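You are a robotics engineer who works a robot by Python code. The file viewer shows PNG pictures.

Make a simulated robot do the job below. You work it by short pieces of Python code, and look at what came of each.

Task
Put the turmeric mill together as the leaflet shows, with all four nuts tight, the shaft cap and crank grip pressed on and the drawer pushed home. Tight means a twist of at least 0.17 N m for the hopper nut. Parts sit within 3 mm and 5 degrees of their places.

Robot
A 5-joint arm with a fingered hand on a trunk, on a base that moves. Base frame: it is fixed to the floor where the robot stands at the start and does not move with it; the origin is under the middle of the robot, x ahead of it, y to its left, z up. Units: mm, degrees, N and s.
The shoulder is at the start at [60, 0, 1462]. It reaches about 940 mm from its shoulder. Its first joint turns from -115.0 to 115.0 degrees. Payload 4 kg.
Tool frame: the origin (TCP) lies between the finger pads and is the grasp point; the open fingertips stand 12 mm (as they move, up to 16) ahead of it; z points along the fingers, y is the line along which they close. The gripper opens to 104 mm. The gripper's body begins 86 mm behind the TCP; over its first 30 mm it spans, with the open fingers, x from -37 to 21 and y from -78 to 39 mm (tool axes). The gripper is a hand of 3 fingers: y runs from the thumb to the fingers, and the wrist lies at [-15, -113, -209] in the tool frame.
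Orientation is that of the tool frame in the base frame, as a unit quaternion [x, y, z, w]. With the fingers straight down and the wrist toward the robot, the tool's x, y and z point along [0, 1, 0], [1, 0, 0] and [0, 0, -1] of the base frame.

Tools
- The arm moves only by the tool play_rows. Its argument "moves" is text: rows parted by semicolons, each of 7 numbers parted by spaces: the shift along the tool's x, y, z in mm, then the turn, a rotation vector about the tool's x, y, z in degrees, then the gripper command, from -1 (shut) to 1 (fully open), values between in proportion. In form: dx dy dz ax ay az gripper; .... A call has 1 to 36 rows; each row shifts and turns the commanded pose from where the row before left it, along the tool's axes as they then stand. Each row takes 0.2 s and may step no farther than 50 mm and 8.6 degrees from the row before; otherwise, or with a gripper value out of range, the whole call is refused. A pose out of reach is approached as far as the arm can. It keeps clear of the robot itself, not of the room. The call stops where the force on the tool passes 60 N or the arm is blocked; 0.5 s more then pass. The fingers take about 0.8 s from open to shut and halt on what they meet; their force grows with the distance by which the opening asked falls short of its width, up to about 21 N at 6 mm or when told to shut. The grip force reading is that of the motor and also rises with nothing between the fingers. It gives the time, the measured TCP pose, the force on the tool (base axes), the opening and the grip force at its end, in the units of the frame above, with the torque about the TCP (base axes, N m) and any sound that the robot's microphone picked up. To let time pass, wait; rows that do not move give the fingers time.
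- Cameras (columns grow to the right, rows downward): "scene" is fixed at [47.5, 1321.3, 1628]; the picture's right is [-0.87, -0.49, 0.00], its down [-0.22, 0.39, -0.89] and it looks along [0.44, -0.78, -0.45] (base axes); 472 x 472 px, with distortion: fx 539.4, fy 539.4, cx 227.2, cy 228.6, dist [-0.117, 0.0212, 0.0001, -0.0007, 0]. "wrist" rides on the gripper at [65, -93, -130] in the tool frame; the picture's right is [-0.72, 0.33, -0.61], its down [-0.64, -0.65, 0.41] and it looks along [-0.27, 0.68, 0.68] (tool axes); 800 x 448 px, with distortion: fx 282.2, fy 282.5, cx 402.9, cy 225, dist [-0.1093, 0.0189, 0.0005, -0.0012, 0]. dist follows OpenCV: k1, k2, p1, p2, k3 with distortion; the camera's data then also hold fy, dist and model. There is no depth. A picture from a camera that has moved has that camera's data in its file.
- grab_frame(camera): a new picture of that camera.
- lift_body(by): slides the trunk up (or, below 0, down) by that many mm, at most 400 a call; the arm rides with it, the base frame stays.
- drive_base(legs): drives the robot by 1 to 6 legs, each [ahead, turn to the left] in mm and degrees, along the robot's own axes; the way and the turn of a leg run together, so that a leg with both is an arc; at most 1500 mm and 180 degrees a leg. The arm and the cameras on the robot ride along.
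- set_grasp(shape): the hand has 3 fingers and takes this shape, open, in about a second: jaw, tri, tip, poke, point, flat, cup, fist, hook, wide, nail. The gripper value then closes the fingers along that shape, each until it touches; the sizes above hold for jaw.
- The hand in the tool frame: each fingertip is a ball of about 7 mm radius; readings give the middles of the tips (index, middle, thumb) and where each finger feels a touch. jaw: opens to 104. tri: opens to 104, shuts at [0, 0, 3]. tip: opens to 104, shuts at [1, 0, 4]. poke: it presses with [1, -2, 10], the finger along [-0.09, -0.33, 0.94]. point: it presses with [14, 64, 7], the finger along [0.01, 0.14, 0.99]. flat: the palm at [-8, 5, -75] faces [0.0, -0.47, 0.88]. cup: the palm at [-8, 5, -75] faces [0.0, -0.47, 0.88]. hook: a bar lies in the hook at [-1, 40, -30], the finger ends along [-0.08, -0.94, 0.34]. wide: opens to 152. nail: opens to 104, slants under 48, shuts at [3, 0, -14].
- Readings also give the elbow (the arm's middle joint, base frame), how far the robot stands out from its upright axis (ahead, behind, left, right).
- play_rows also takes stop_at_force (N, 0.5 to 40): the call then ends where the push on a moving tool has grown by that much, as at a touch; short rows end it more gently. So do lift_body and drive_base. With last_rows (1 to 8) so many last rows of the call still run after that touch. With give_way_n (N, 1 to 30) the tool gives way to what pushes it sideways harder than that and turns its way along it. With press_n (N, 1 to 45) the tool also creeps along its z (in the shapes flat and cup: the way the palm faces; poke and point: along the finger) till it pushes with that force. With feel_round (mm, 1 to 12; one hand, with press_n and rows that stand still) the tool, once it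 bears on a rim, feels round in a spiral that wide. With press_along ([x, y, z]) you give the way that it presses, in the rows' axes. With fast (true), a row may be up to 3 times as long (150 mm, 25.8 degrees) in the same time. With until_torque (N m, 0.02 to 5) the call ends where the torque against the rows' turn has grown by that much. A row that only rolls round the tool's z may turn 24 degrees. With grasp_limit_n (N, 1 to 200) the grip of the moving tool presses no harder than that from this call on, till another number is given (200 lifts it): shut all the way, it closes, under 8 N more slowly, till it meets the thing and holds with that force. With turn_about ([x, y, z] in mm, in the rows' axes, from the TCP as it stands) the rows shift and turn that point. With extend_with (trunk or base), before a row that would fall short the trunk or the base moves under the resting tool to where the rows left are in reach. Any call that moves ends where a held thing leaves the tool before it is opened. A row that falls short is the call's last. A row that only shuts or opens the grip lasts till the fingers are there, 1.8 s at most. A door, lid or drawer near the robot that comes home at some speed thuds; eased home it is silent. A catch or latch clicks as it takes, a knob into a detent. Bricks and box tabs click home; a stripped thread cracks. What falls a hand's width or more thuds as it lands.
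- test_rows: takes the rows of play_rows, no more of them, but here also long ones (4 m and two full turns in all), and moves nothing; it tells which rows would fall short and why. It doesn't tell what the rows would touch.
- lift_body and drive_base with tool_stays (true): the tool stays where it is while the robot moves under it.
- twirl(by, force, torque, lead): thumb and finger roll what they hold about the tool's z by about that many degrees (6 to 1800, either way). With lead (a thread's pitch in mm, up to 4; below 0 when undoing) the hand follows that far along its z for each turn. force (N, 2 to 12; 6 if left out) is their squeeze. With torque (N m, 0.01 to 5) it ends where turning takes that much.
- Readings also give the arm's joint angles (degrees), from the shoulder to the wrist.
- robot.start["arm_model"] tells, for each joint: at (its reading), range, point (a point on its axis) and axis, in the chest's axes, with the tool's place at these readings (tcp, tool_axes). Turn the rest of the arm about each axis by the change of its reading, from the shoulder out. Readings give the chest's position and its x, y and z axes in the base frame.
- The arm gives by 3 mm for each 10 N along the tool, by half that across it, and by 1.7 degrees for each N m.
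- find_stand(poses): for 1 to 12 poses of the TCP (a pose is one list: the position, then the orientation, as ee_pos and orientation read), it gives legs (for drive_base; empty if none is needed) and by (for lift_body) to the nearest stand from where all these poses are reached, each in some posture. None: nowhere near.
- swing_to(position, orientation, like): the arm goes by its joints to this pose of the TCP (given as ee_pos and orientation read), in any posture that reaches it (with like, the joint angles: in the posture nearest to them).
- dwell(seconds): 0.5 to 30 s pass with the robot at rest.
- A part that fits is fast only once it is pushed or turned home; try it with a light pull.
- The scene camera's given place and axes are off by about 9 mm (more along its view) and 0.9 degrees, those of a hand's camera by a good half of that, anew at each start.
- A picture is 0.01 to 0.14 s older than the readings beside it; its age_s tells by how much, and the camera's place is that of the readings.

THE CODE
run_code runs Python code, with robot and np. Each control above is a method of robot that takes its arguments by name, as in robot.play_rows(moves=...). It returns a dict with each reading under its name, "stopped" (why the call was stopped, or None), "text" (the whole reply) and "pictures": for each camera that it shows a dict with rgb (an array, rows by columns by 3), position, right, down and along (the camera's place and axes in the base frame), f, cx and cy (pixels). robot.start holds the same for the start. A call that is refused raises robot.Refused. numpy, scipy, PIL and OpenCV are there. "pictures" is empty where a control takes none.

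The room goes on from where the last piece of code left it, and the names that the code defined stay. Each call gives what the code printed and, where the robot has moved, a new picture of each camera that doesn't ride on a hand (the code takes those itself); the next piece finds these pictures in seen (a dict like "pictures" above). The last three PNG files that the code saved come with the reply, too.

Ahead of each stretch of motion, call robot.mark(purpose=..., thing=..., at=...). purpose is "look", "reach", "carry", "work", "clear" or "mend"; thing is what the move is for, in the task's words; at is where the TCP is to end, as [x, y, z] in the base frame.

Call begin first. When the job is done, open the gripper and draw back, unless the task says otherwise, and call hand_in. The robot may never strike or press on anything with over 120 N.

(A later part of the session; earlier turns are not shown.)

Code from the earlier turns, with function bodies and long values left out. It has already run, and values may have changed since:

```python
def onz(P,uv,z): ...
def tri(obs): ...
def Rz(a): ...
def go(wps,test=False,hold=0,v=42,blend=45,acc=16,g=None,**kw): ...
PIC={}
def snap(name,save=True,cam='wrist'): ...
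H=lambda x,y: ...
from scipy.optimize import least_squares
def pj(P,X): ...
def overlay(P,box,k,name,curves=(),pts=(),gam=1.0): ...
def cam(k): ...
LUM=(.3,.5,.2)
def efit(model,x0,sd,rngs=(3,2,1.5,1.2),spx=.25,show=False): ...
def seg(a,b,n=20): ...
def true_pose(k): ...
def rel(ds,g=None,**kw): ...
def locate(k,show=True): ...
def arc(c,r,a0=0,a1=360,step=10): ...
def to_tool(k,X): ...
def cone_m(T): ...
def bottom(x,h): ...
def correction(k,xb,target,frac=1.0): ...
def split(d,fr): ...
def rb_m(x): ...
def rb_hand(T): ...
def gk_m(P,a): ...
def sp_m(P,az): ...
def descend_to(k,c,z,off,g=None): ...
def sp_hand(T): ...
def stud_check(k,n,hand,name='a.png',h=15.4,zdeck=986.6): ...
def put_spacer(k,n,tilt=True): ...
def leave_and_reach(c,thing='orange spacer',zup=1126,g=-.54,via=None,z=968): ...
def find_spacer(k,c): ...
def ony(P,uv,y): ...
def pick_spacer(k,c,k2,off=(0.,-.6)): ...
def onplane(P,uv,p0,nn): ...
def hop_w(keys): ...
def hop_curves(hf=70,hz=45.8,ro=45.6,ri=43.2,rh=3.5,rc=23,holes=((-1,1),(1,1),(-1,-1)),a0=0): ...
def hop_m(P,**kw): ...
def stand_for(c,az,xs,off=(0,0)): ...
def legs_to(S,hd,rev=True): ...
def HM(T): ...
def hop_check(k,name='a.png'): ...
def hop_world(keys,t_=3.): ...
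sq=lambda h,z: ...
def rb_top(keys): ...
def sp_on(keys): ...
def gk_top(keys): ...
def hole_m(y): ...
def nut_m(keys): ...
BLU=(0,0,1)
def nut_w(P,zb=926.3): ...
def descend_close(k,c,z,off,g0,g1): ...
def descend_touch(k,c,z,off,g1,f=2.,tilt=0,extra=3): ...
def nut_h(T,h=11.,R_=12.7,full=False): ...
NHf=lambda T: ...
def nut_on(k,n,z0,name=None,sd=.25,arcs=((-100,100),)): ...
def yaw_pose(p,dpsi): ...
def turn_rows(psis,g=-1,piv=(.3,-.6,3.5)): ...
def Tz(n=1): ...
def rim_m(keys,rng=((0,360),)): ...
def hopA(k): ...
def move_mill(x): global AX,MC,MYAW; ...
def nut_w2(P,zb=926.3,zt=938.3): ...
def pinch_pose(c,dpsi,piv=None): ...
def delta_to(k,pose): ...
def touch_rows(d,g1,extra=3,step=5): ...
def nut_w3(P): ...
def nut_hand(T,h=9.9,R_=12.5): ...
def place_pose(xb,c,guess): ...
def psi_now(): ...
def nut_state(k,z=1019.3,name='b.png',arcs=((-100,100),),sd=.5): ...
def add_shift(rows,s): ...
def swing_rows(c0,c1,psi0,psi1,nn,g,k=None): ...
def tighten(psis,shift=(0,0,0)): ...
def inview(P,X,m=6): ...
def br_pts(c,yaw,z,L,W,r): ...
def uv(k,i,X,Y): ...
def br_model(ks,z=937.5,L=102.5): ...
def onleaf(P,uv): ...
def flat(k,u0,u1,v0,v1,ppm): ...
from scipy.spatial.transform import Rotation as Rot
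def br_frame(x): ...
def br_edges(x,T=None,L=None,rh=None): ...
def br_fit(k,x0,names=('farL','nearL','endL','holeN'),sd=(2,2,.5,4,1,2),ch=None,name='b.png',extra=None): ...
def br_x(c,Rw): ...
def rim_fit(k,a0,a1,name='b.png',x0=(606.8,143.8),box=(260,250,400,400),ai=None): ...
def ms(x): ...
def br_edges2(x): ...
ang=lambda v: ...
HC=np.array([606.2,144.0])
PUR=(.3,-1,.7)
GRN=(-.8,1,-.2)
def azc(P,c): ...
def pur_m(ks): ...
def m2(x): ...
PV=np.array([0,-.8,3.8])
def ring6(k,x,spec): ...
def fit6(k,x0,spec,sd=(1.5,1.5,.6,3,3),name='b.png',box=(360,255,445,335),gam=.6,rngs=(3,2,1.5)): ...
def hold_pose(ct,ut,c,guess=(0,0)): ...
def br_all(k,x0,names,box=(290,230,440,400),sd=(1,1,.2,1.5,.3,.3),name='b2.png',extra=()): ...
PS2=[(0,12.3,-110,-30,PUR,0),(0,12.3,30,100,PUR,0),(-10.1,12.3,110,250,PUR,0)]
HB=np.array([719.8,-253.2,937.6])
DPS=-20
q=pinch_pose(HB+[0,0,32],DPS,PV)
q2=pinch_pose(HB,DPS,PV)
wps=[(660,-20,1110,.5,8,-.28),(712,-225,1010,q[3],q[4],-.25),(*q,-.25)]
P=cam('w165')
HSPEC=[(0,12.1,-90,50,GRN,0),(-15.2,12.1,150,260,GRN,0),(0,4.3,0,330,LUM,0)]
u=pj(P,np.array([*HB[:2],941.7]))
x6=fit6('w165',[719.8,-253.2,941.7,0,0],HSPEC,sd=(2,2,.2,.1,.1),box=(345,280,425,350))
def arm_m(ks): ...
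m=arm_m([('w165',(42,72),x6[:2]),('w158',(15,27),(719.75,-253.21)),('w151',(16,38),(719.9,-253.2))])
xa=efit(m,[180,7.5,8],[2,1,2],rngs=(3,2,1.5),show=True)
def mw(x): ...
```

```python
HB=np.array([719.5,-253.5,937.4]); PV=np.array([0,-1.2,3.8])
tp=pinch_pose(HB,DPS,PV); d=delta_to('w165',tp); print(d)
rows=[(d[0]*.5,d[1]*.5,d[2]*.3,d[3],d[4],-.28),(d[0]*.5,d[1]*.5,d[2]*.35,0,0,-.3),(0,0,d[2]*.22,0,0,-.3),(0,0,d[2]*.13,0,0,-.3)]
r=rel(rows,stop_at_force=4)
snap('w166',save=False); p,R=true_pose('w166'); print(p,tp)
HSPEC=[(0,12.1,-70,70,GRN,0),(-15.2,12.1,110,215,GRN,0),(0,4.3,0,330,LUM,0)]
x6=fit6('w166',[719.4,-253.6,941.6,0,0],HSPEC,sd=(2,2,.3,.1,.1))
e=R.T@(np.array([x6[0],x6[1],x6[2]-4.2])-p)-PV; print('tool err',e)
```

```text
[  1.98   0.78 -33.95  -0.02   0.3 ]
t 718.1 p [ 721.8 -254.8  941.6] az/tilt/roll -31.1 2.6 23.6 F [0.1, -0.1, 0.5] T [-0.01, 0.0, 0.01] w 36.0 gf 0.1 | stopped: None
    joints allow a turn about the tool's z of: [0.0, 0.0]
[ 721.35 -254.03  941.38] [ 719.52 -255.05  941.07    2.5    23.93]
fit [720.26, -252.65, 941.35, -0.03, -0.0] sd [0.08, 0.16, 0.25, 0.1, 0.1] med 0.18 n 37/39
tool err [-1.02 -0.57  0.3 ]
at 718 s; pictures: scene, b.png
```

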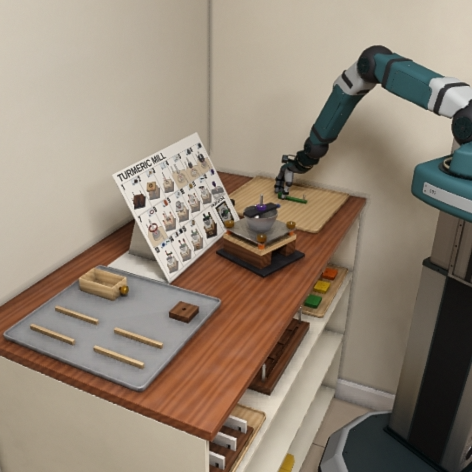

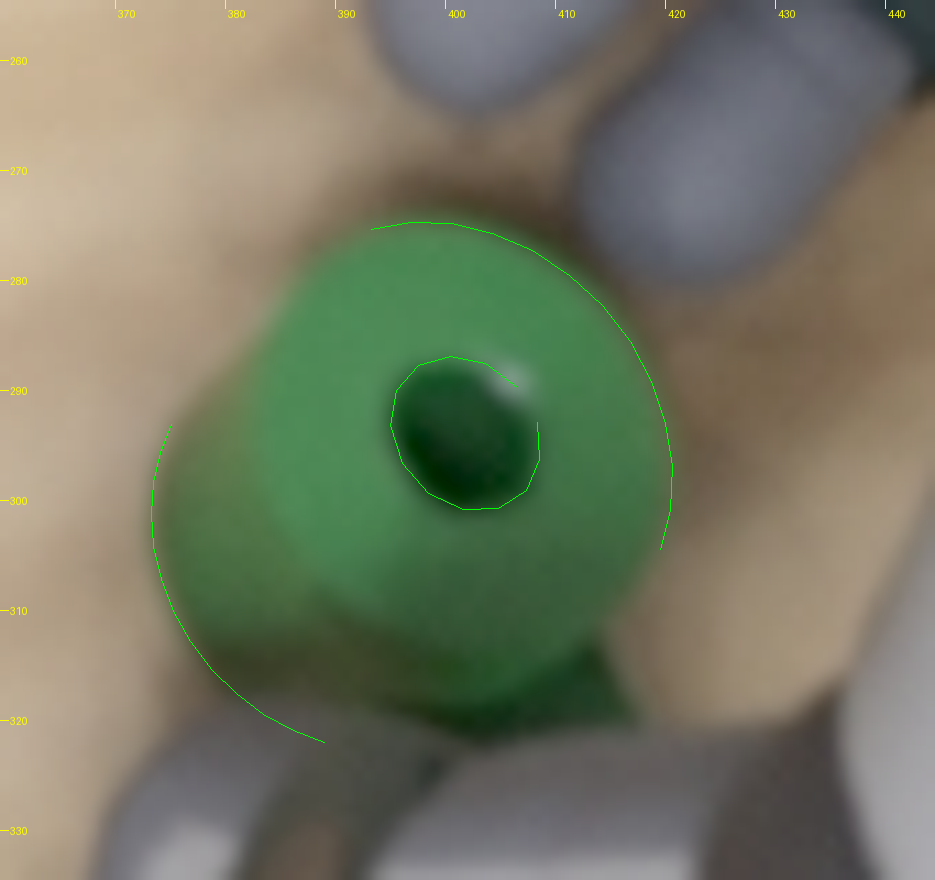

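```python
dd=R@e
r=rel([(*dd,0,0,-.42),(0,0,0,0,0,-1),(0,0,0,0,0,-1)],grasp_limit_n=9); print(r['fingertips'])
snap('w167')
def crank_m(k,arm=(45,88),spec=((0,12.1,-35,70,GRN,0),(-15.2,12.1,110,185,GRN,0),(0,4.3,0,330,LUM,0)),pin=True):
    P=cam(k)
    def m(x):
        c=np.array(x[:3]); Rr=Rot.from_euler('xy',x[3:5],degrees=True).as_matrix()@Rz(x[5]); F=lambda X:np.array(X)@Rr.T+c
        o=ring6(k,x[:5],spec); vloc=Rr.T@(P['position']-c)
        if arm:
          for sg in (1,-1):
            z=-15.2 if sg*vloc[1]>7.5 else -8.3
            o.append((P,F(seg([arm[0],sg*7.55,z],[arm[1],sg*7.55,z],14)),0,GRN))
        return o
    return m
def crank_fit(k,x0,sd=(1.5,1.5,.5,2,2,3),box=(360,255,520,448),**kw):
    m=crank_m(k,**kw); x=efit(m,x0,list(sd),rngs=(4,3,2,1.5),show=True); P=cam(k)
    c=np.array(x[:3]); Rr=Rot.from_euler('xy',x[3:5],degrees=True).as_matrix()@Rz(x[5]); F=lambda X:np.array(X)@Rr.T+c
    overlay(PIC[k],box,6,'b.png',[pj(P,X) for _,X,_,_ in m(x)]+[(pj(P,F(arc([83.7,0,10.5],3))),1)],gam=.7); return x
xc=crank_fit('w167',[720.2,-252.7,941.6,0,0,180.2],arm=(55,78))
```

```text
t 719.6 p [ 719.5 -254.4  940.3] az/tilt/roll -31.1 2.6 23.6 F [0.1, -0.3, -0.3] T [-0.02, -0.01, 0.0] w 18.3 gf 6.5 | stopped: None
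    mean force: [0.13, 0.13, 0.43]
    touch: [[6.6, 9.3, 2.4], [-6.8, 9.4, 3.7], [-1.3, -11.9, 2.3]]
    joints allow a turn about the tool's z of: [0.0, 0.0]
[[9.3, 13.9, 3.7], [-8.9, 15.0, 3.8], [1.1, -17.1, 3.0]]
fit [719.13, -253.79, 940.59, 0.29, 0.39, 179.91] sd [0.13, 0.23, 0.33, 0.64, 0.52, 0.28] med 0.21 n 60/67
at 720 s; pictures: scene, w167.png, b.png
```

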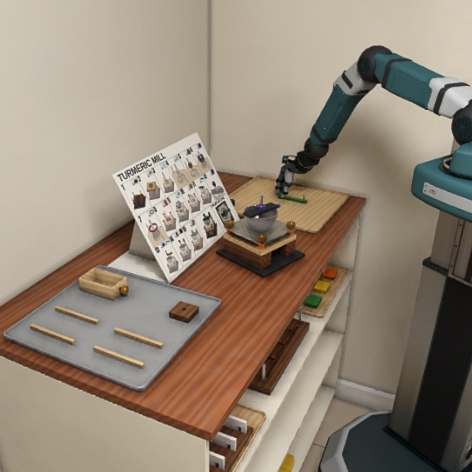

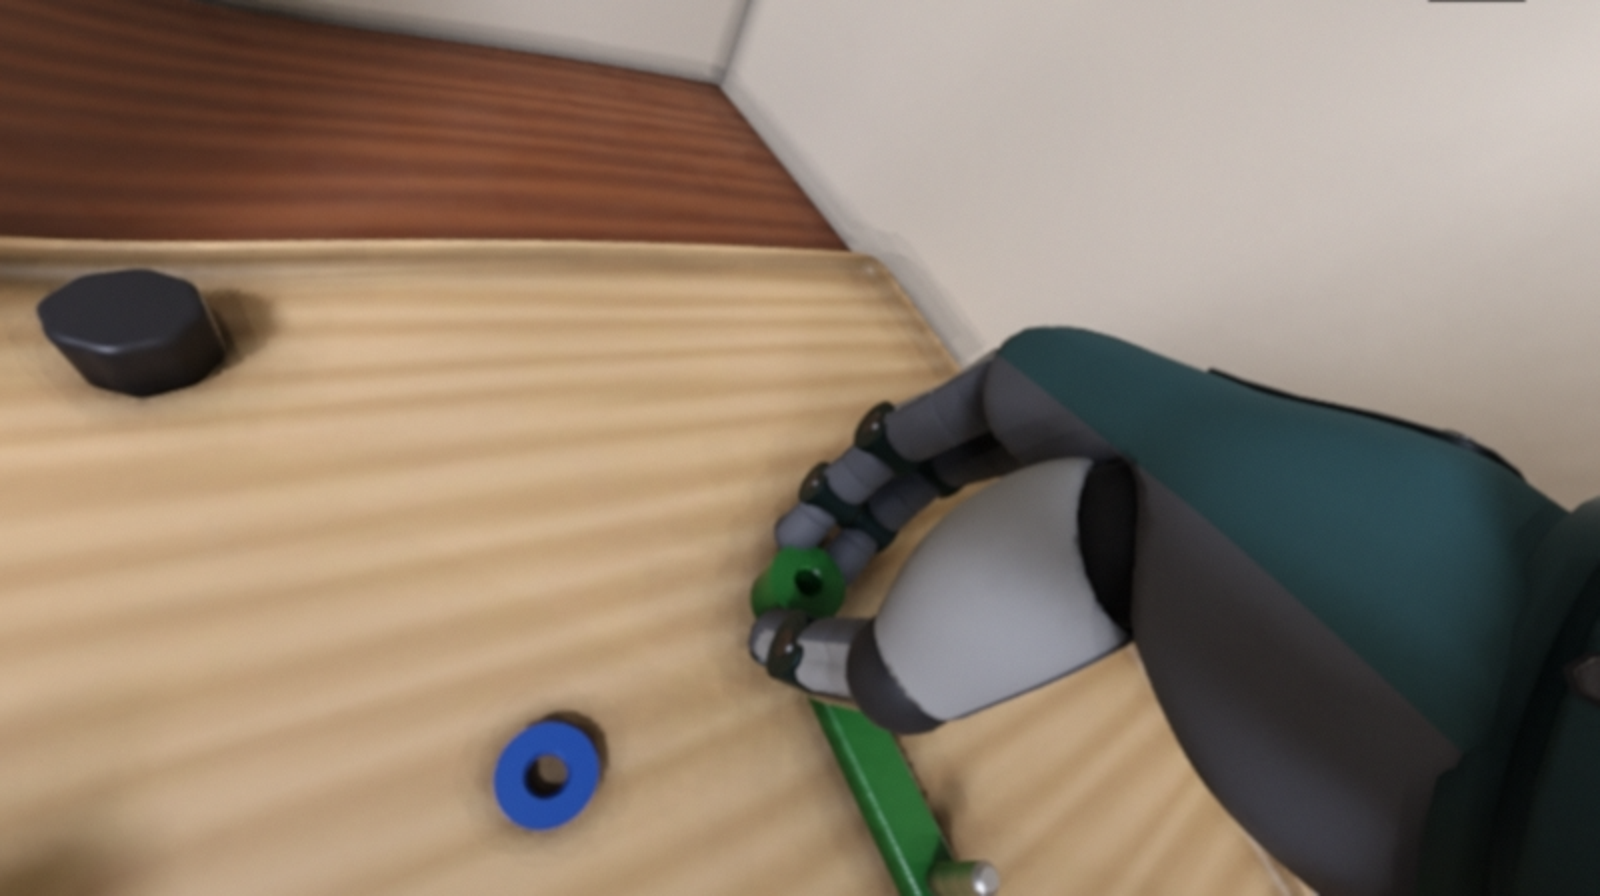

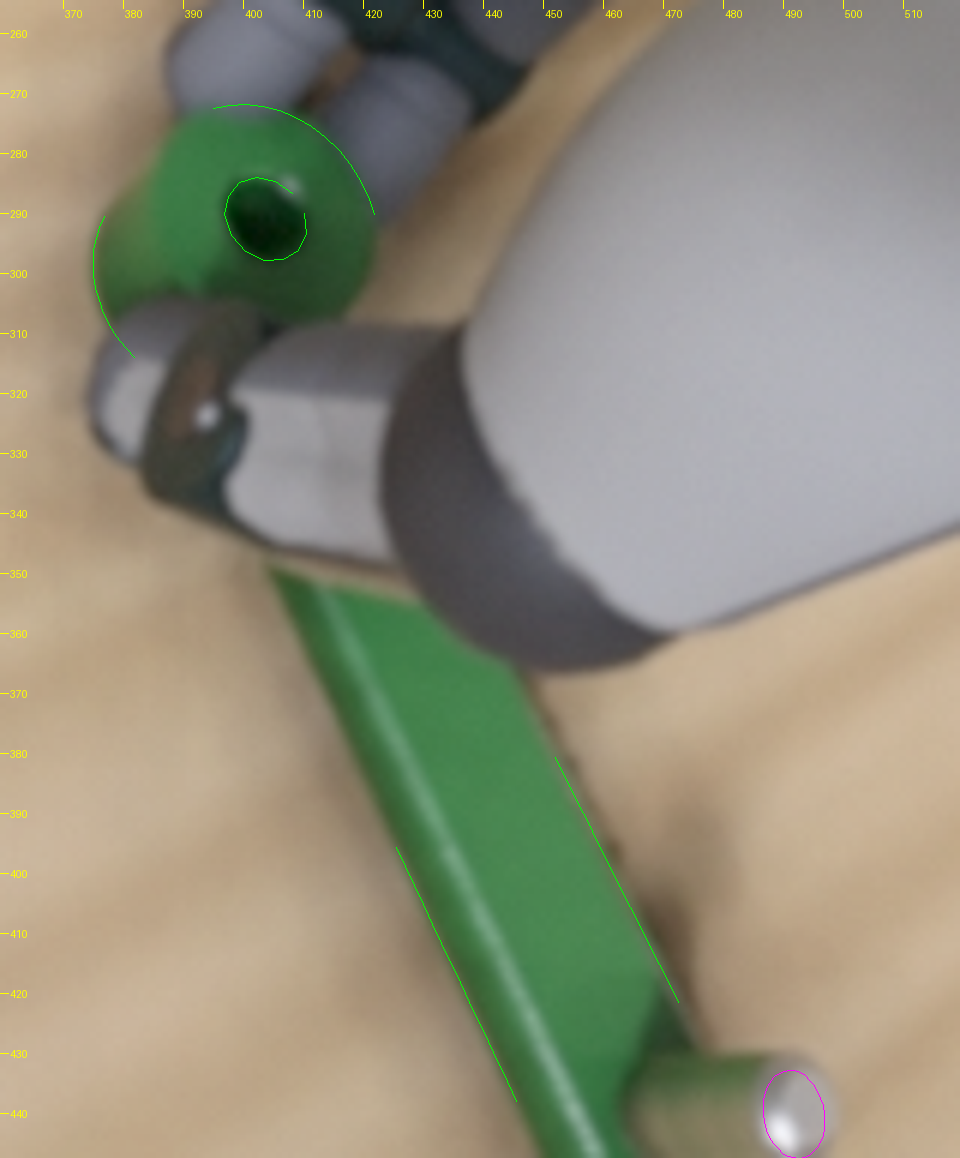

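```python
def crank_frame(x): return np.array(x[:3]),Rot.from_euler('xy',x[3:5],degrees=True).as_matrix()@Rz(x[5])
def crank_x(c,Rw):
    u=Rw[:,2]; ax=-np.degrees(np.arcsin(u[1]/np.hypot(1,0))); ay=np.degrees(np.arctan2(u[0],u[2]))
    Rt_=Rot.from_euler('xy',[ax,ay],degrees=True).as_matrix(); M=Rt_.T@Rw
    return np.array([*c,ax,ay,np.degrees(np.arctan2(M[1,0],M[0,0]))%360])
p,R=true_pose('w167'); c,Rc=crank_frame([*xc[:3],0,0,xc[5]]); ct=R.T@(c-p); Rt=R.T@Rc; ut=Rt[:,2]; print(ct)
SHF=np.array([606.0,143.7])
q=hold_pose(ct,ut,np.array([*SHF,1125.]),(2.5,23)); print(q)
robot.mark(purpose='carry',thing='crank',at=[607,143,1085])
r=go([(719,-253,975,q[3],q[4],-1),(690,-150,1085,q[3],q[4],-1),(632,70,1136,q[3],q[4],-1),(*q,-1)],v=38,acc=10)
print(r['fingertips'])
snap('w168'); locate('w168')
p,R=true_pose('w168'); x0=crank_x(p+R@ct,R@Rt); print(x0)
xc=crank_fit('w168',x0,arm=(55,78))
```

```text
[ 0.3  -0.27 -1.26]
[ 606.27  143.67 1123.71    2.6    23.67]
t 723.6 p [ 608.   144.1 1123.7] az/tilt/roll 5.3 2.8 23.5 F [0.0, 0.7, -0.2] T [0.01, -0.02, 0.02] w 17.4 gf 6.1 | stopped: None
    touch: [[5.6, 9.1, 3.5], [-9.0, 10.8, 4.6], [-0.8, -12.6, 3.0]]
    joints allow a turn about the tool's z of: [0.0, 0.0]
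[[9.0, 13.8, 2.7], [-8.9, 15.0, 3.8], [1.1, -17.1, 3.0]]
leaflet 392 med 0.03 d [-0.99, -0.26, 0.39, 0.09, -0.01, -0.03] TCP [ 607.27  143.98 1123.92]
[ 606.99  144.01 1125.22    0.13   -0.28  216.24]
fit [606.3, 143.79, 1126.02, 7.71, 0.03, 219.7] sd [0.2, 0.14, 0.34, 0.62, 0.74, 0.47] med 0.22 n 51/67
at 724 s; pictures: scene, w168.png, b.png
```

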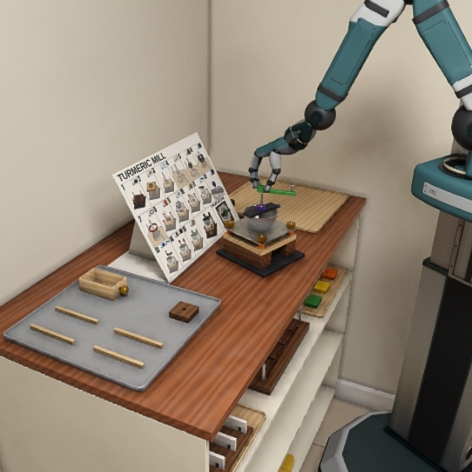

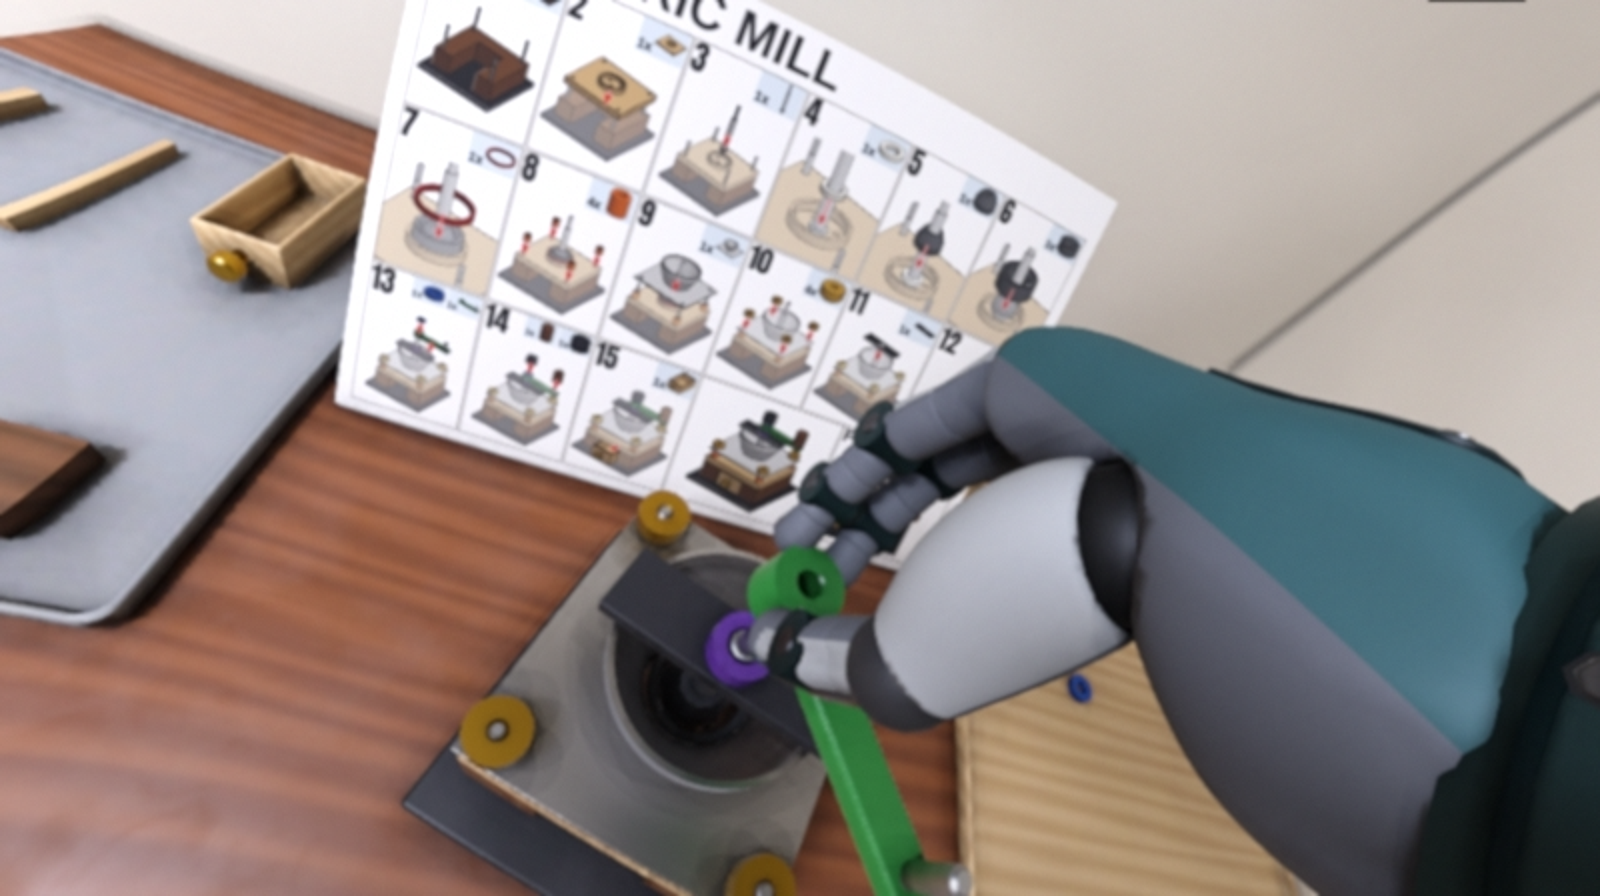

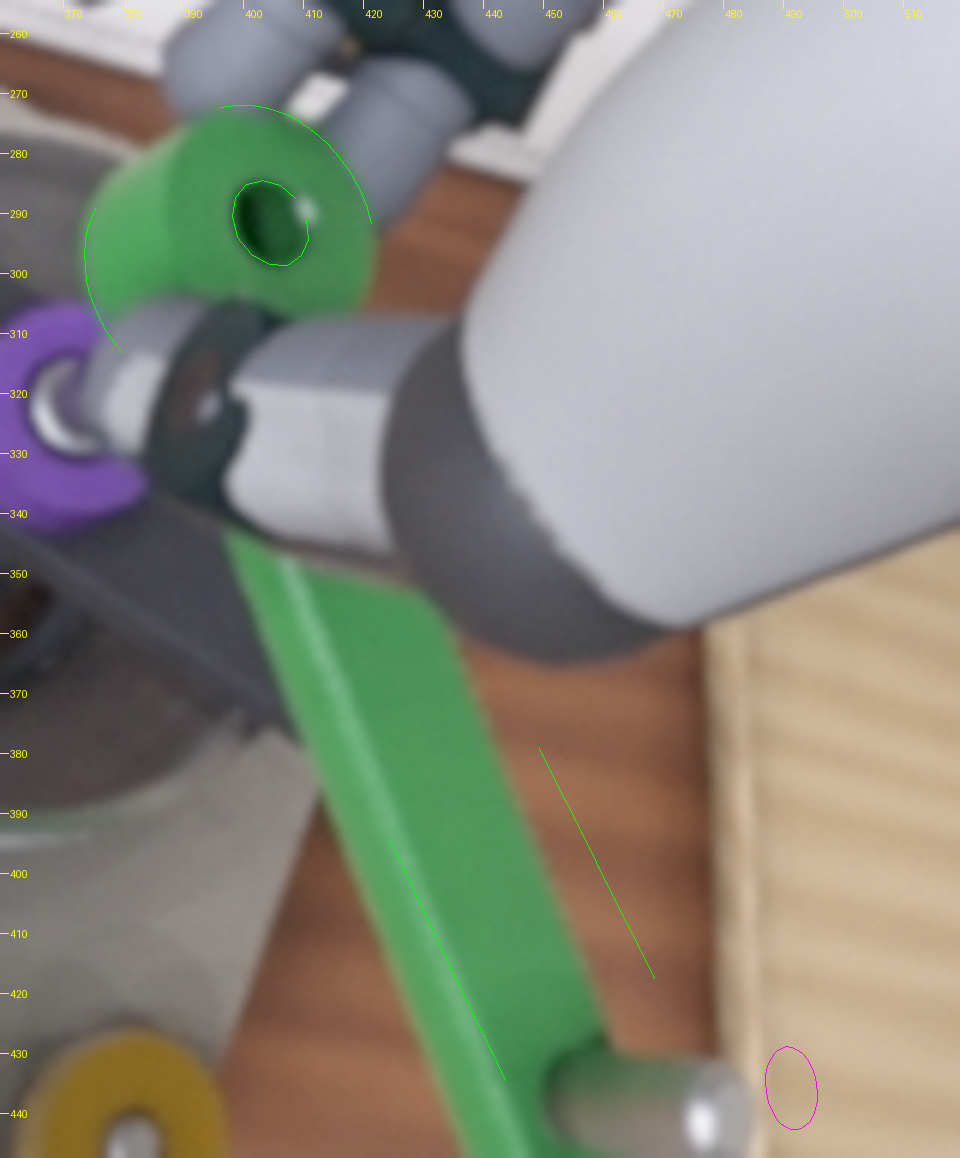

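```python
def crank_fit2(k,x0,pinuv,arm=(55,78),sd=(1,1,.5,5,5,5),spec=((0,12.1,-35,70,GRN,0),(-15.2,12.1,110,185,GRN,0),(0,4.3,0,330,LUM,0)),box=(360,255,520,448)):
    P=cam(k); m0=crank_m(k,arm=None,spec=spec); x0=np.array(x0,float)
    # first: hub, then pin to get near
    def f(x):
        c,Rr=crank_frame(x); return [*((pj(P,c+Rr@PINV)-pinuv)/.3),*((x-x0)/np.array([.3,.3,.3,4,4,3]))]
    x1=least_squares(f,x0).x if pinuv is not None else x0
    m=crank_m(k,arm=arm,spec=spec); x=efit(m,x1,list(sd),rngs=(4,3,2,1.5),show=True); c,Rr=crank_frame(x); F=lambda X:np.array(X)@Rr.T+c
    overlay(PIC[k],box,6,'b.png',[pj(P,X) for _,X,_,_ in m(x)]+[(pj(P,F(arc(PINV,4))),1),(pj(P,F(arc(PINV-[0,0,18.5],4))),1)],gam=.7); return x
PINV=np.array([83.7,0,10.2])
xc=crank_fit2('w168',x0,np.array([479.8,440.]))
c,Rc=crank_frame(xc); print('hub bottom',c+Rc@[0,0,-15.2],'pin px',pj(cam('w168'),c+Rc@PINV))
```

```text
fit [606.32, 143.74, 1126.01, 9.62, -1.96, 216.29] sd [0.18, 0.1, 0.28, 0.38, 0.59, 0.23] med 0.14 n 63/67
hub bottom [ 606.84  146.28 1111.03] pin px [480.59 442.14]
at 724 s; pictures: b.png
```

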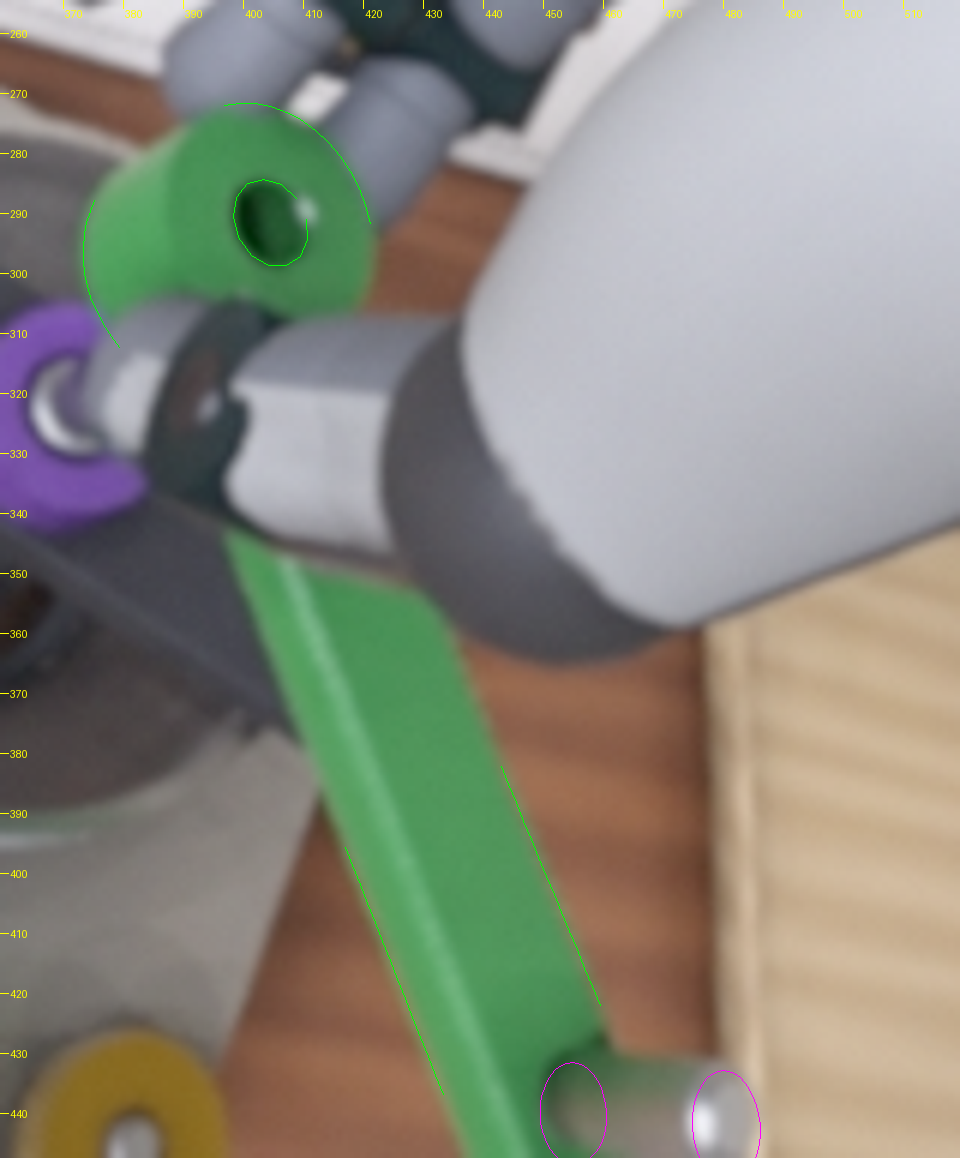

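```python
def inhand(k,x):
    p,R=true_pose(k); c,Rc=crank_frame(x); return R.T@(c-p),R.T@Rc
ct,Rt=inhand('w168',xc)
q=hold_pose(ct,Rt[:,2],np.array([*SHF,1120.5]),(2.5,10)); d=delta_to('w168',q); print(q,d)
r=rel([tuple(d*f) for f in (.2,.3,.3,.2)])
snap('w169',save=False); locate('w169')
p,R=true_pose('w169'); x0=crank_x(p+R@ct,R@Rt); print(x0)
xc=crank_fit2('w169',x0,None,sd=(1,1,.5,3,3,3))
c,Rc=crank_frame(xc); print('hub bottom',c+Rc@[0,0,-15.2])
```

```text
[ 606.88  143.79 1118.37    1.02    8.46] [ -0.39  -0.19  -5.55  -1.88 -15.36]
t 724.8 p [ 606.6  143.8 1118.7] az/tilt/roll 6.3 0.5 8.4 F [0.5, -0.3, -0.7] T [0.02, -0.02, -0.03] w 17.4 gf 6.4 | stopped: None
    touch: [[6.1, 9.0, 2.8], [-7.2, 10.8, 4.7], [-0.4, -12.4, 3.4]]
    joints allow a turn about the tool's z of: [0.0, 0.0]
leaflet 333 med 0.03 d [0.13, -0.14, 0.33, 0.03, -0.01, 0.04] TCP [ 606.71  143.86 1118.67]
[ 605.85  143.77 1120.81    0.03    0.42  229.28]
fit [605.7, 143.82, 1121.02, 0.9, -1.15, 230.08] sd [0.19, 0.1, 0.27, 0.35, 0.57, 0.25] med 0.12 n 65/67
hub bottom [ 606.01  144.06 1105.83]
at 725 s; pictures: scene, b.png
```

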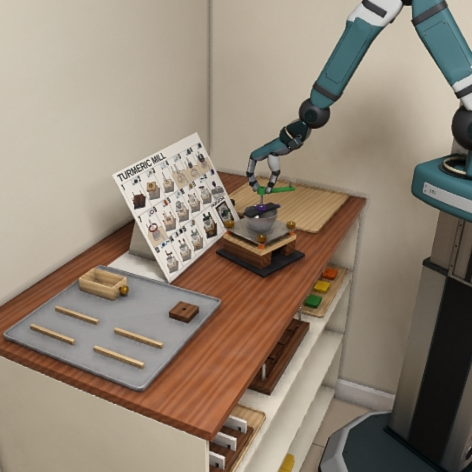

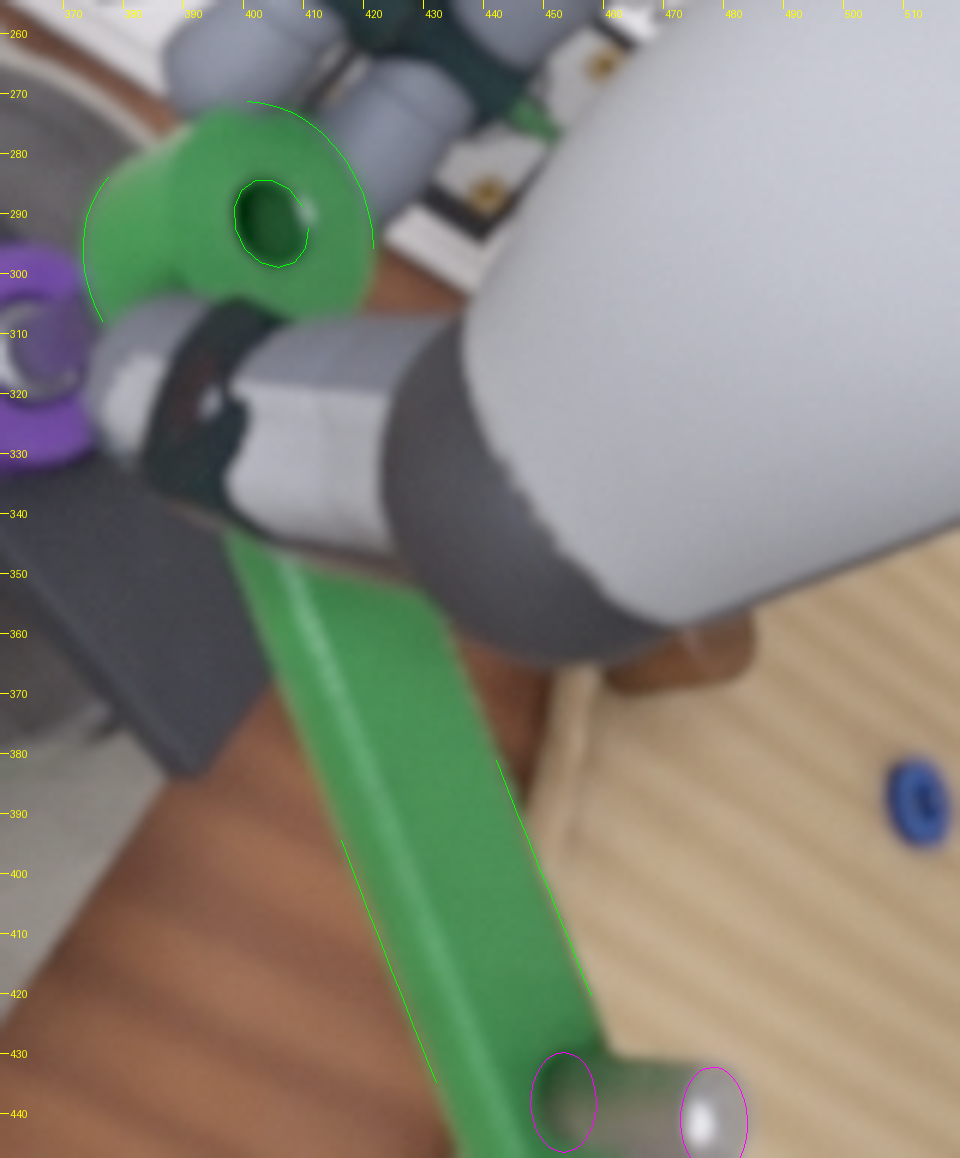

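```python
st=onz(cam('w164'),(348.3,293.1),1100.6); print(st)
ct,Rt=inhand('w169',xc)
q=hold_pose(ct,Rt[:,2],np.array([*st[:2],1119]),(1,8)); d=delta_to('w169',q); print(d)
rows=[tuple(d)]+[(0,0,-1.2,0,0)]*5+[(0,0,-2.5,0,0)]*11+[(0,0,-1,0,0)]*2
r=rel(rows,stop_at_force=2.5)
snap('w170',save=False); locate('w170')
p,R=true_pose('w170'); x0=crank_x(p+R@ct,R@Rt); print(x0)
xc=crank_fit2('w170',x0,None,sd=(1,1,.5,3,3,3),spec=((0,12.1,-75,-25,GRN,0),(-15.2,12.1,110,185,GRN,0),(0,12.1,40,80,GRN,0)))
c,Rc=crank_frame(xc); print('hub bottom',c+Rc@[0,0,-15.2])
```

```text
[ 606.56  143.28 1100.6 ]
[ 0.81 -0.56 -2.04 -1.24 -1.29]
t 729.0 p [ 607.8  142.4 1083.7] az/tilt/roll 6.4 -0.1 7.3 F [-0.5, 0.3, -0.3] T [-0.01, 0.01, 0.0] w 17.6 gf 7.6 | stopped: stopped in row 19: the force on the tool changed by as much as was asked; the commanded pose now lies on the row's line, as far along as the tool got
    touch: [[6.3, 9.2, 4.3], [-7.9, 9.3, 4.0], [-1.3, -12.3, 1.4]]
    joints allow a turn about the tool's z of: [0.0, 0.0]
    stopped in row 19: the force on the tool changed by as much as was asked; the commanded pose now lies on the row's line, as far along as the tool got
leaflet 307 med 0.03 d [0.0, 0.21, 0.04, 0.0, -0.0, 0.03] TCP [ 607.26  142.91 1084.36]
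[ 606.27  142.88 1086.72    0.1    -0.54  231.09]
fit [606.0, 142.53, 1086.68, 0.04, -3.86, 231.9] sd [0.33, 0.19, 0.29, 0.7, 1.79, 0.41] med 0.16 n 65/67
hub bottom [ 607.02  142.54 1071.51]
at 729 s; pictures: scene, b.png
```

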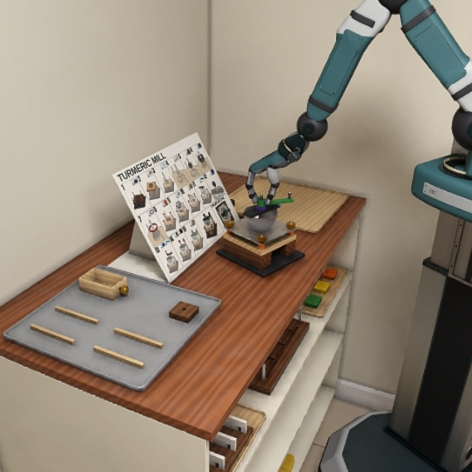

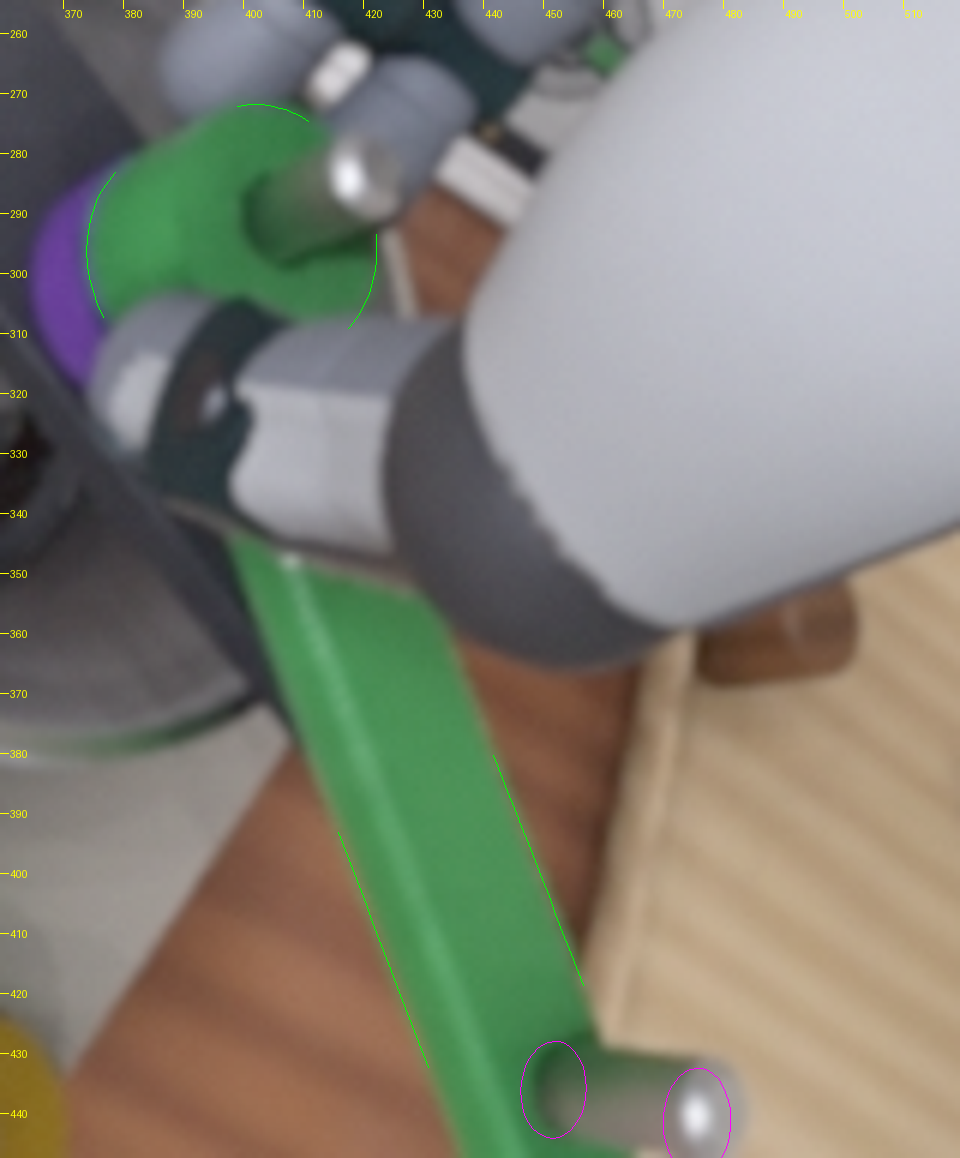

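```python
ps=psi_now(); print(ps)
piv=ct-Rt[:,2]*5.5; print(piv)
robot.mark(purpose='work',thing='crank',at=[607,143,1084])
seq=ps+np.array([1.5,5,9.5,14,18,21])
rows=add_shift(turn_rows(seq,piv=tuple(piv)),(-.3,.5,-.6))
r=rel(rows+[(0,0,0)],grasp_limit_n=5,stop_at_force=6); print(psi_now())
snap('w171'); locate('w171')
```

```text
-6.174957696012709
[-0.25 -0.91  3.14]
t 730.8 p [ 607.8  144.4 1084. ] az/tilt/roll 8.2 1.1 -17.0 F [-0.1, 0.3, 0.9] T [0.03, 0.01, -0.04] w 15.9 gf 3.3 | stopped: None
    touch: [[5.8, 8.6, 3.6], [-6.9, 9.9, 4.5], [-0.4, -12.1, 3.5]]
    joints allow a turn about the tool's z of: [0.0, 0.0]
14.687334468597216
leaflet 252 med 0.03 d [-0.38, -0.07, 0.08, -0.05, 0.07, 0.05] TCP [ 606.61  144.15 1084.29]
at 731 s; pictures: scene, w171.png
```

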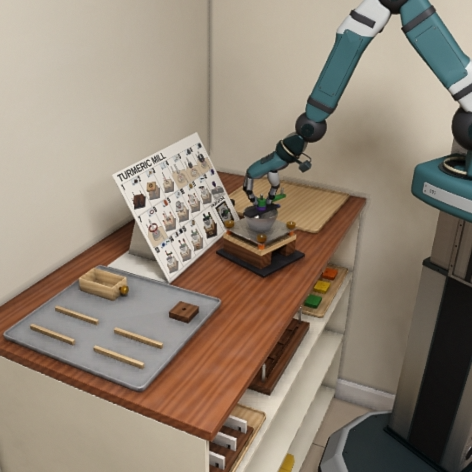

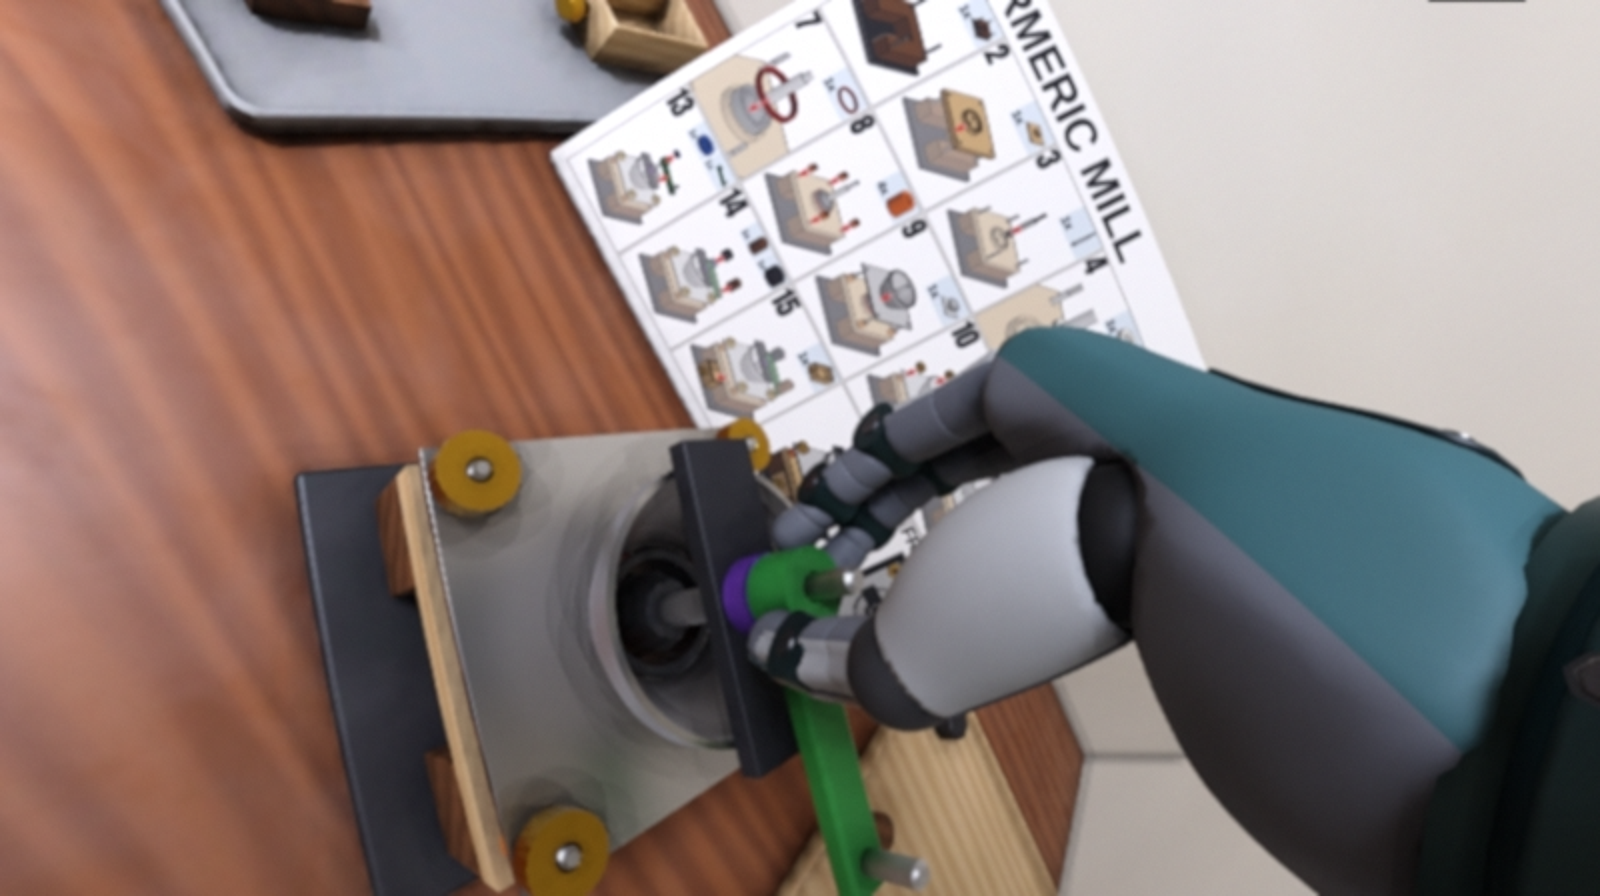

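```python
xc=crank_fit2('w171',[606.3,143.5,1086,0,0,252],np.array([459,436.3]),sd=(.7,.7,.5,2,2,3),arm=(45,75),spec=((0,12.1,-75,-25,GRN,0),(-15.2,12.1,110,185,GRN,0),(0,12.1,40,80,GRN,0)),box=(340,255,500,448))
c,Rc=crank_frame(xc); print('hub bottom',c+Rc@[0,0,-15.2],'pin',c+Rc@PINV,pj(cam('w171'),c+Rc@PINV))
xb=br_all('w171',[606.1,144,1060.3,72,0,0],['farL2','nearL','endL','nearR'],box=(290,210,440,400))
```

```text
fit [606.3, 142.97, 1085.89, -0.68, -3.29, 253.83] sd [0.27, 0.11, 0.29, 0.54, 1.26, 0.6] med 0.14 n 61/67
hub bottom [ 607.17  142.79 1070.71] pin [ 582.38   62.71 1095.69] [458.35 437.4 ]
fit [606.14, 145.43, 1060.36, 71.68, -0.21, -0.22] sd [0.17, 0.11, 0.19, 0.23, 0.25, 0.27] med 0.12 n 36/44
at 731 s; pictures: b.png, b2.png
```

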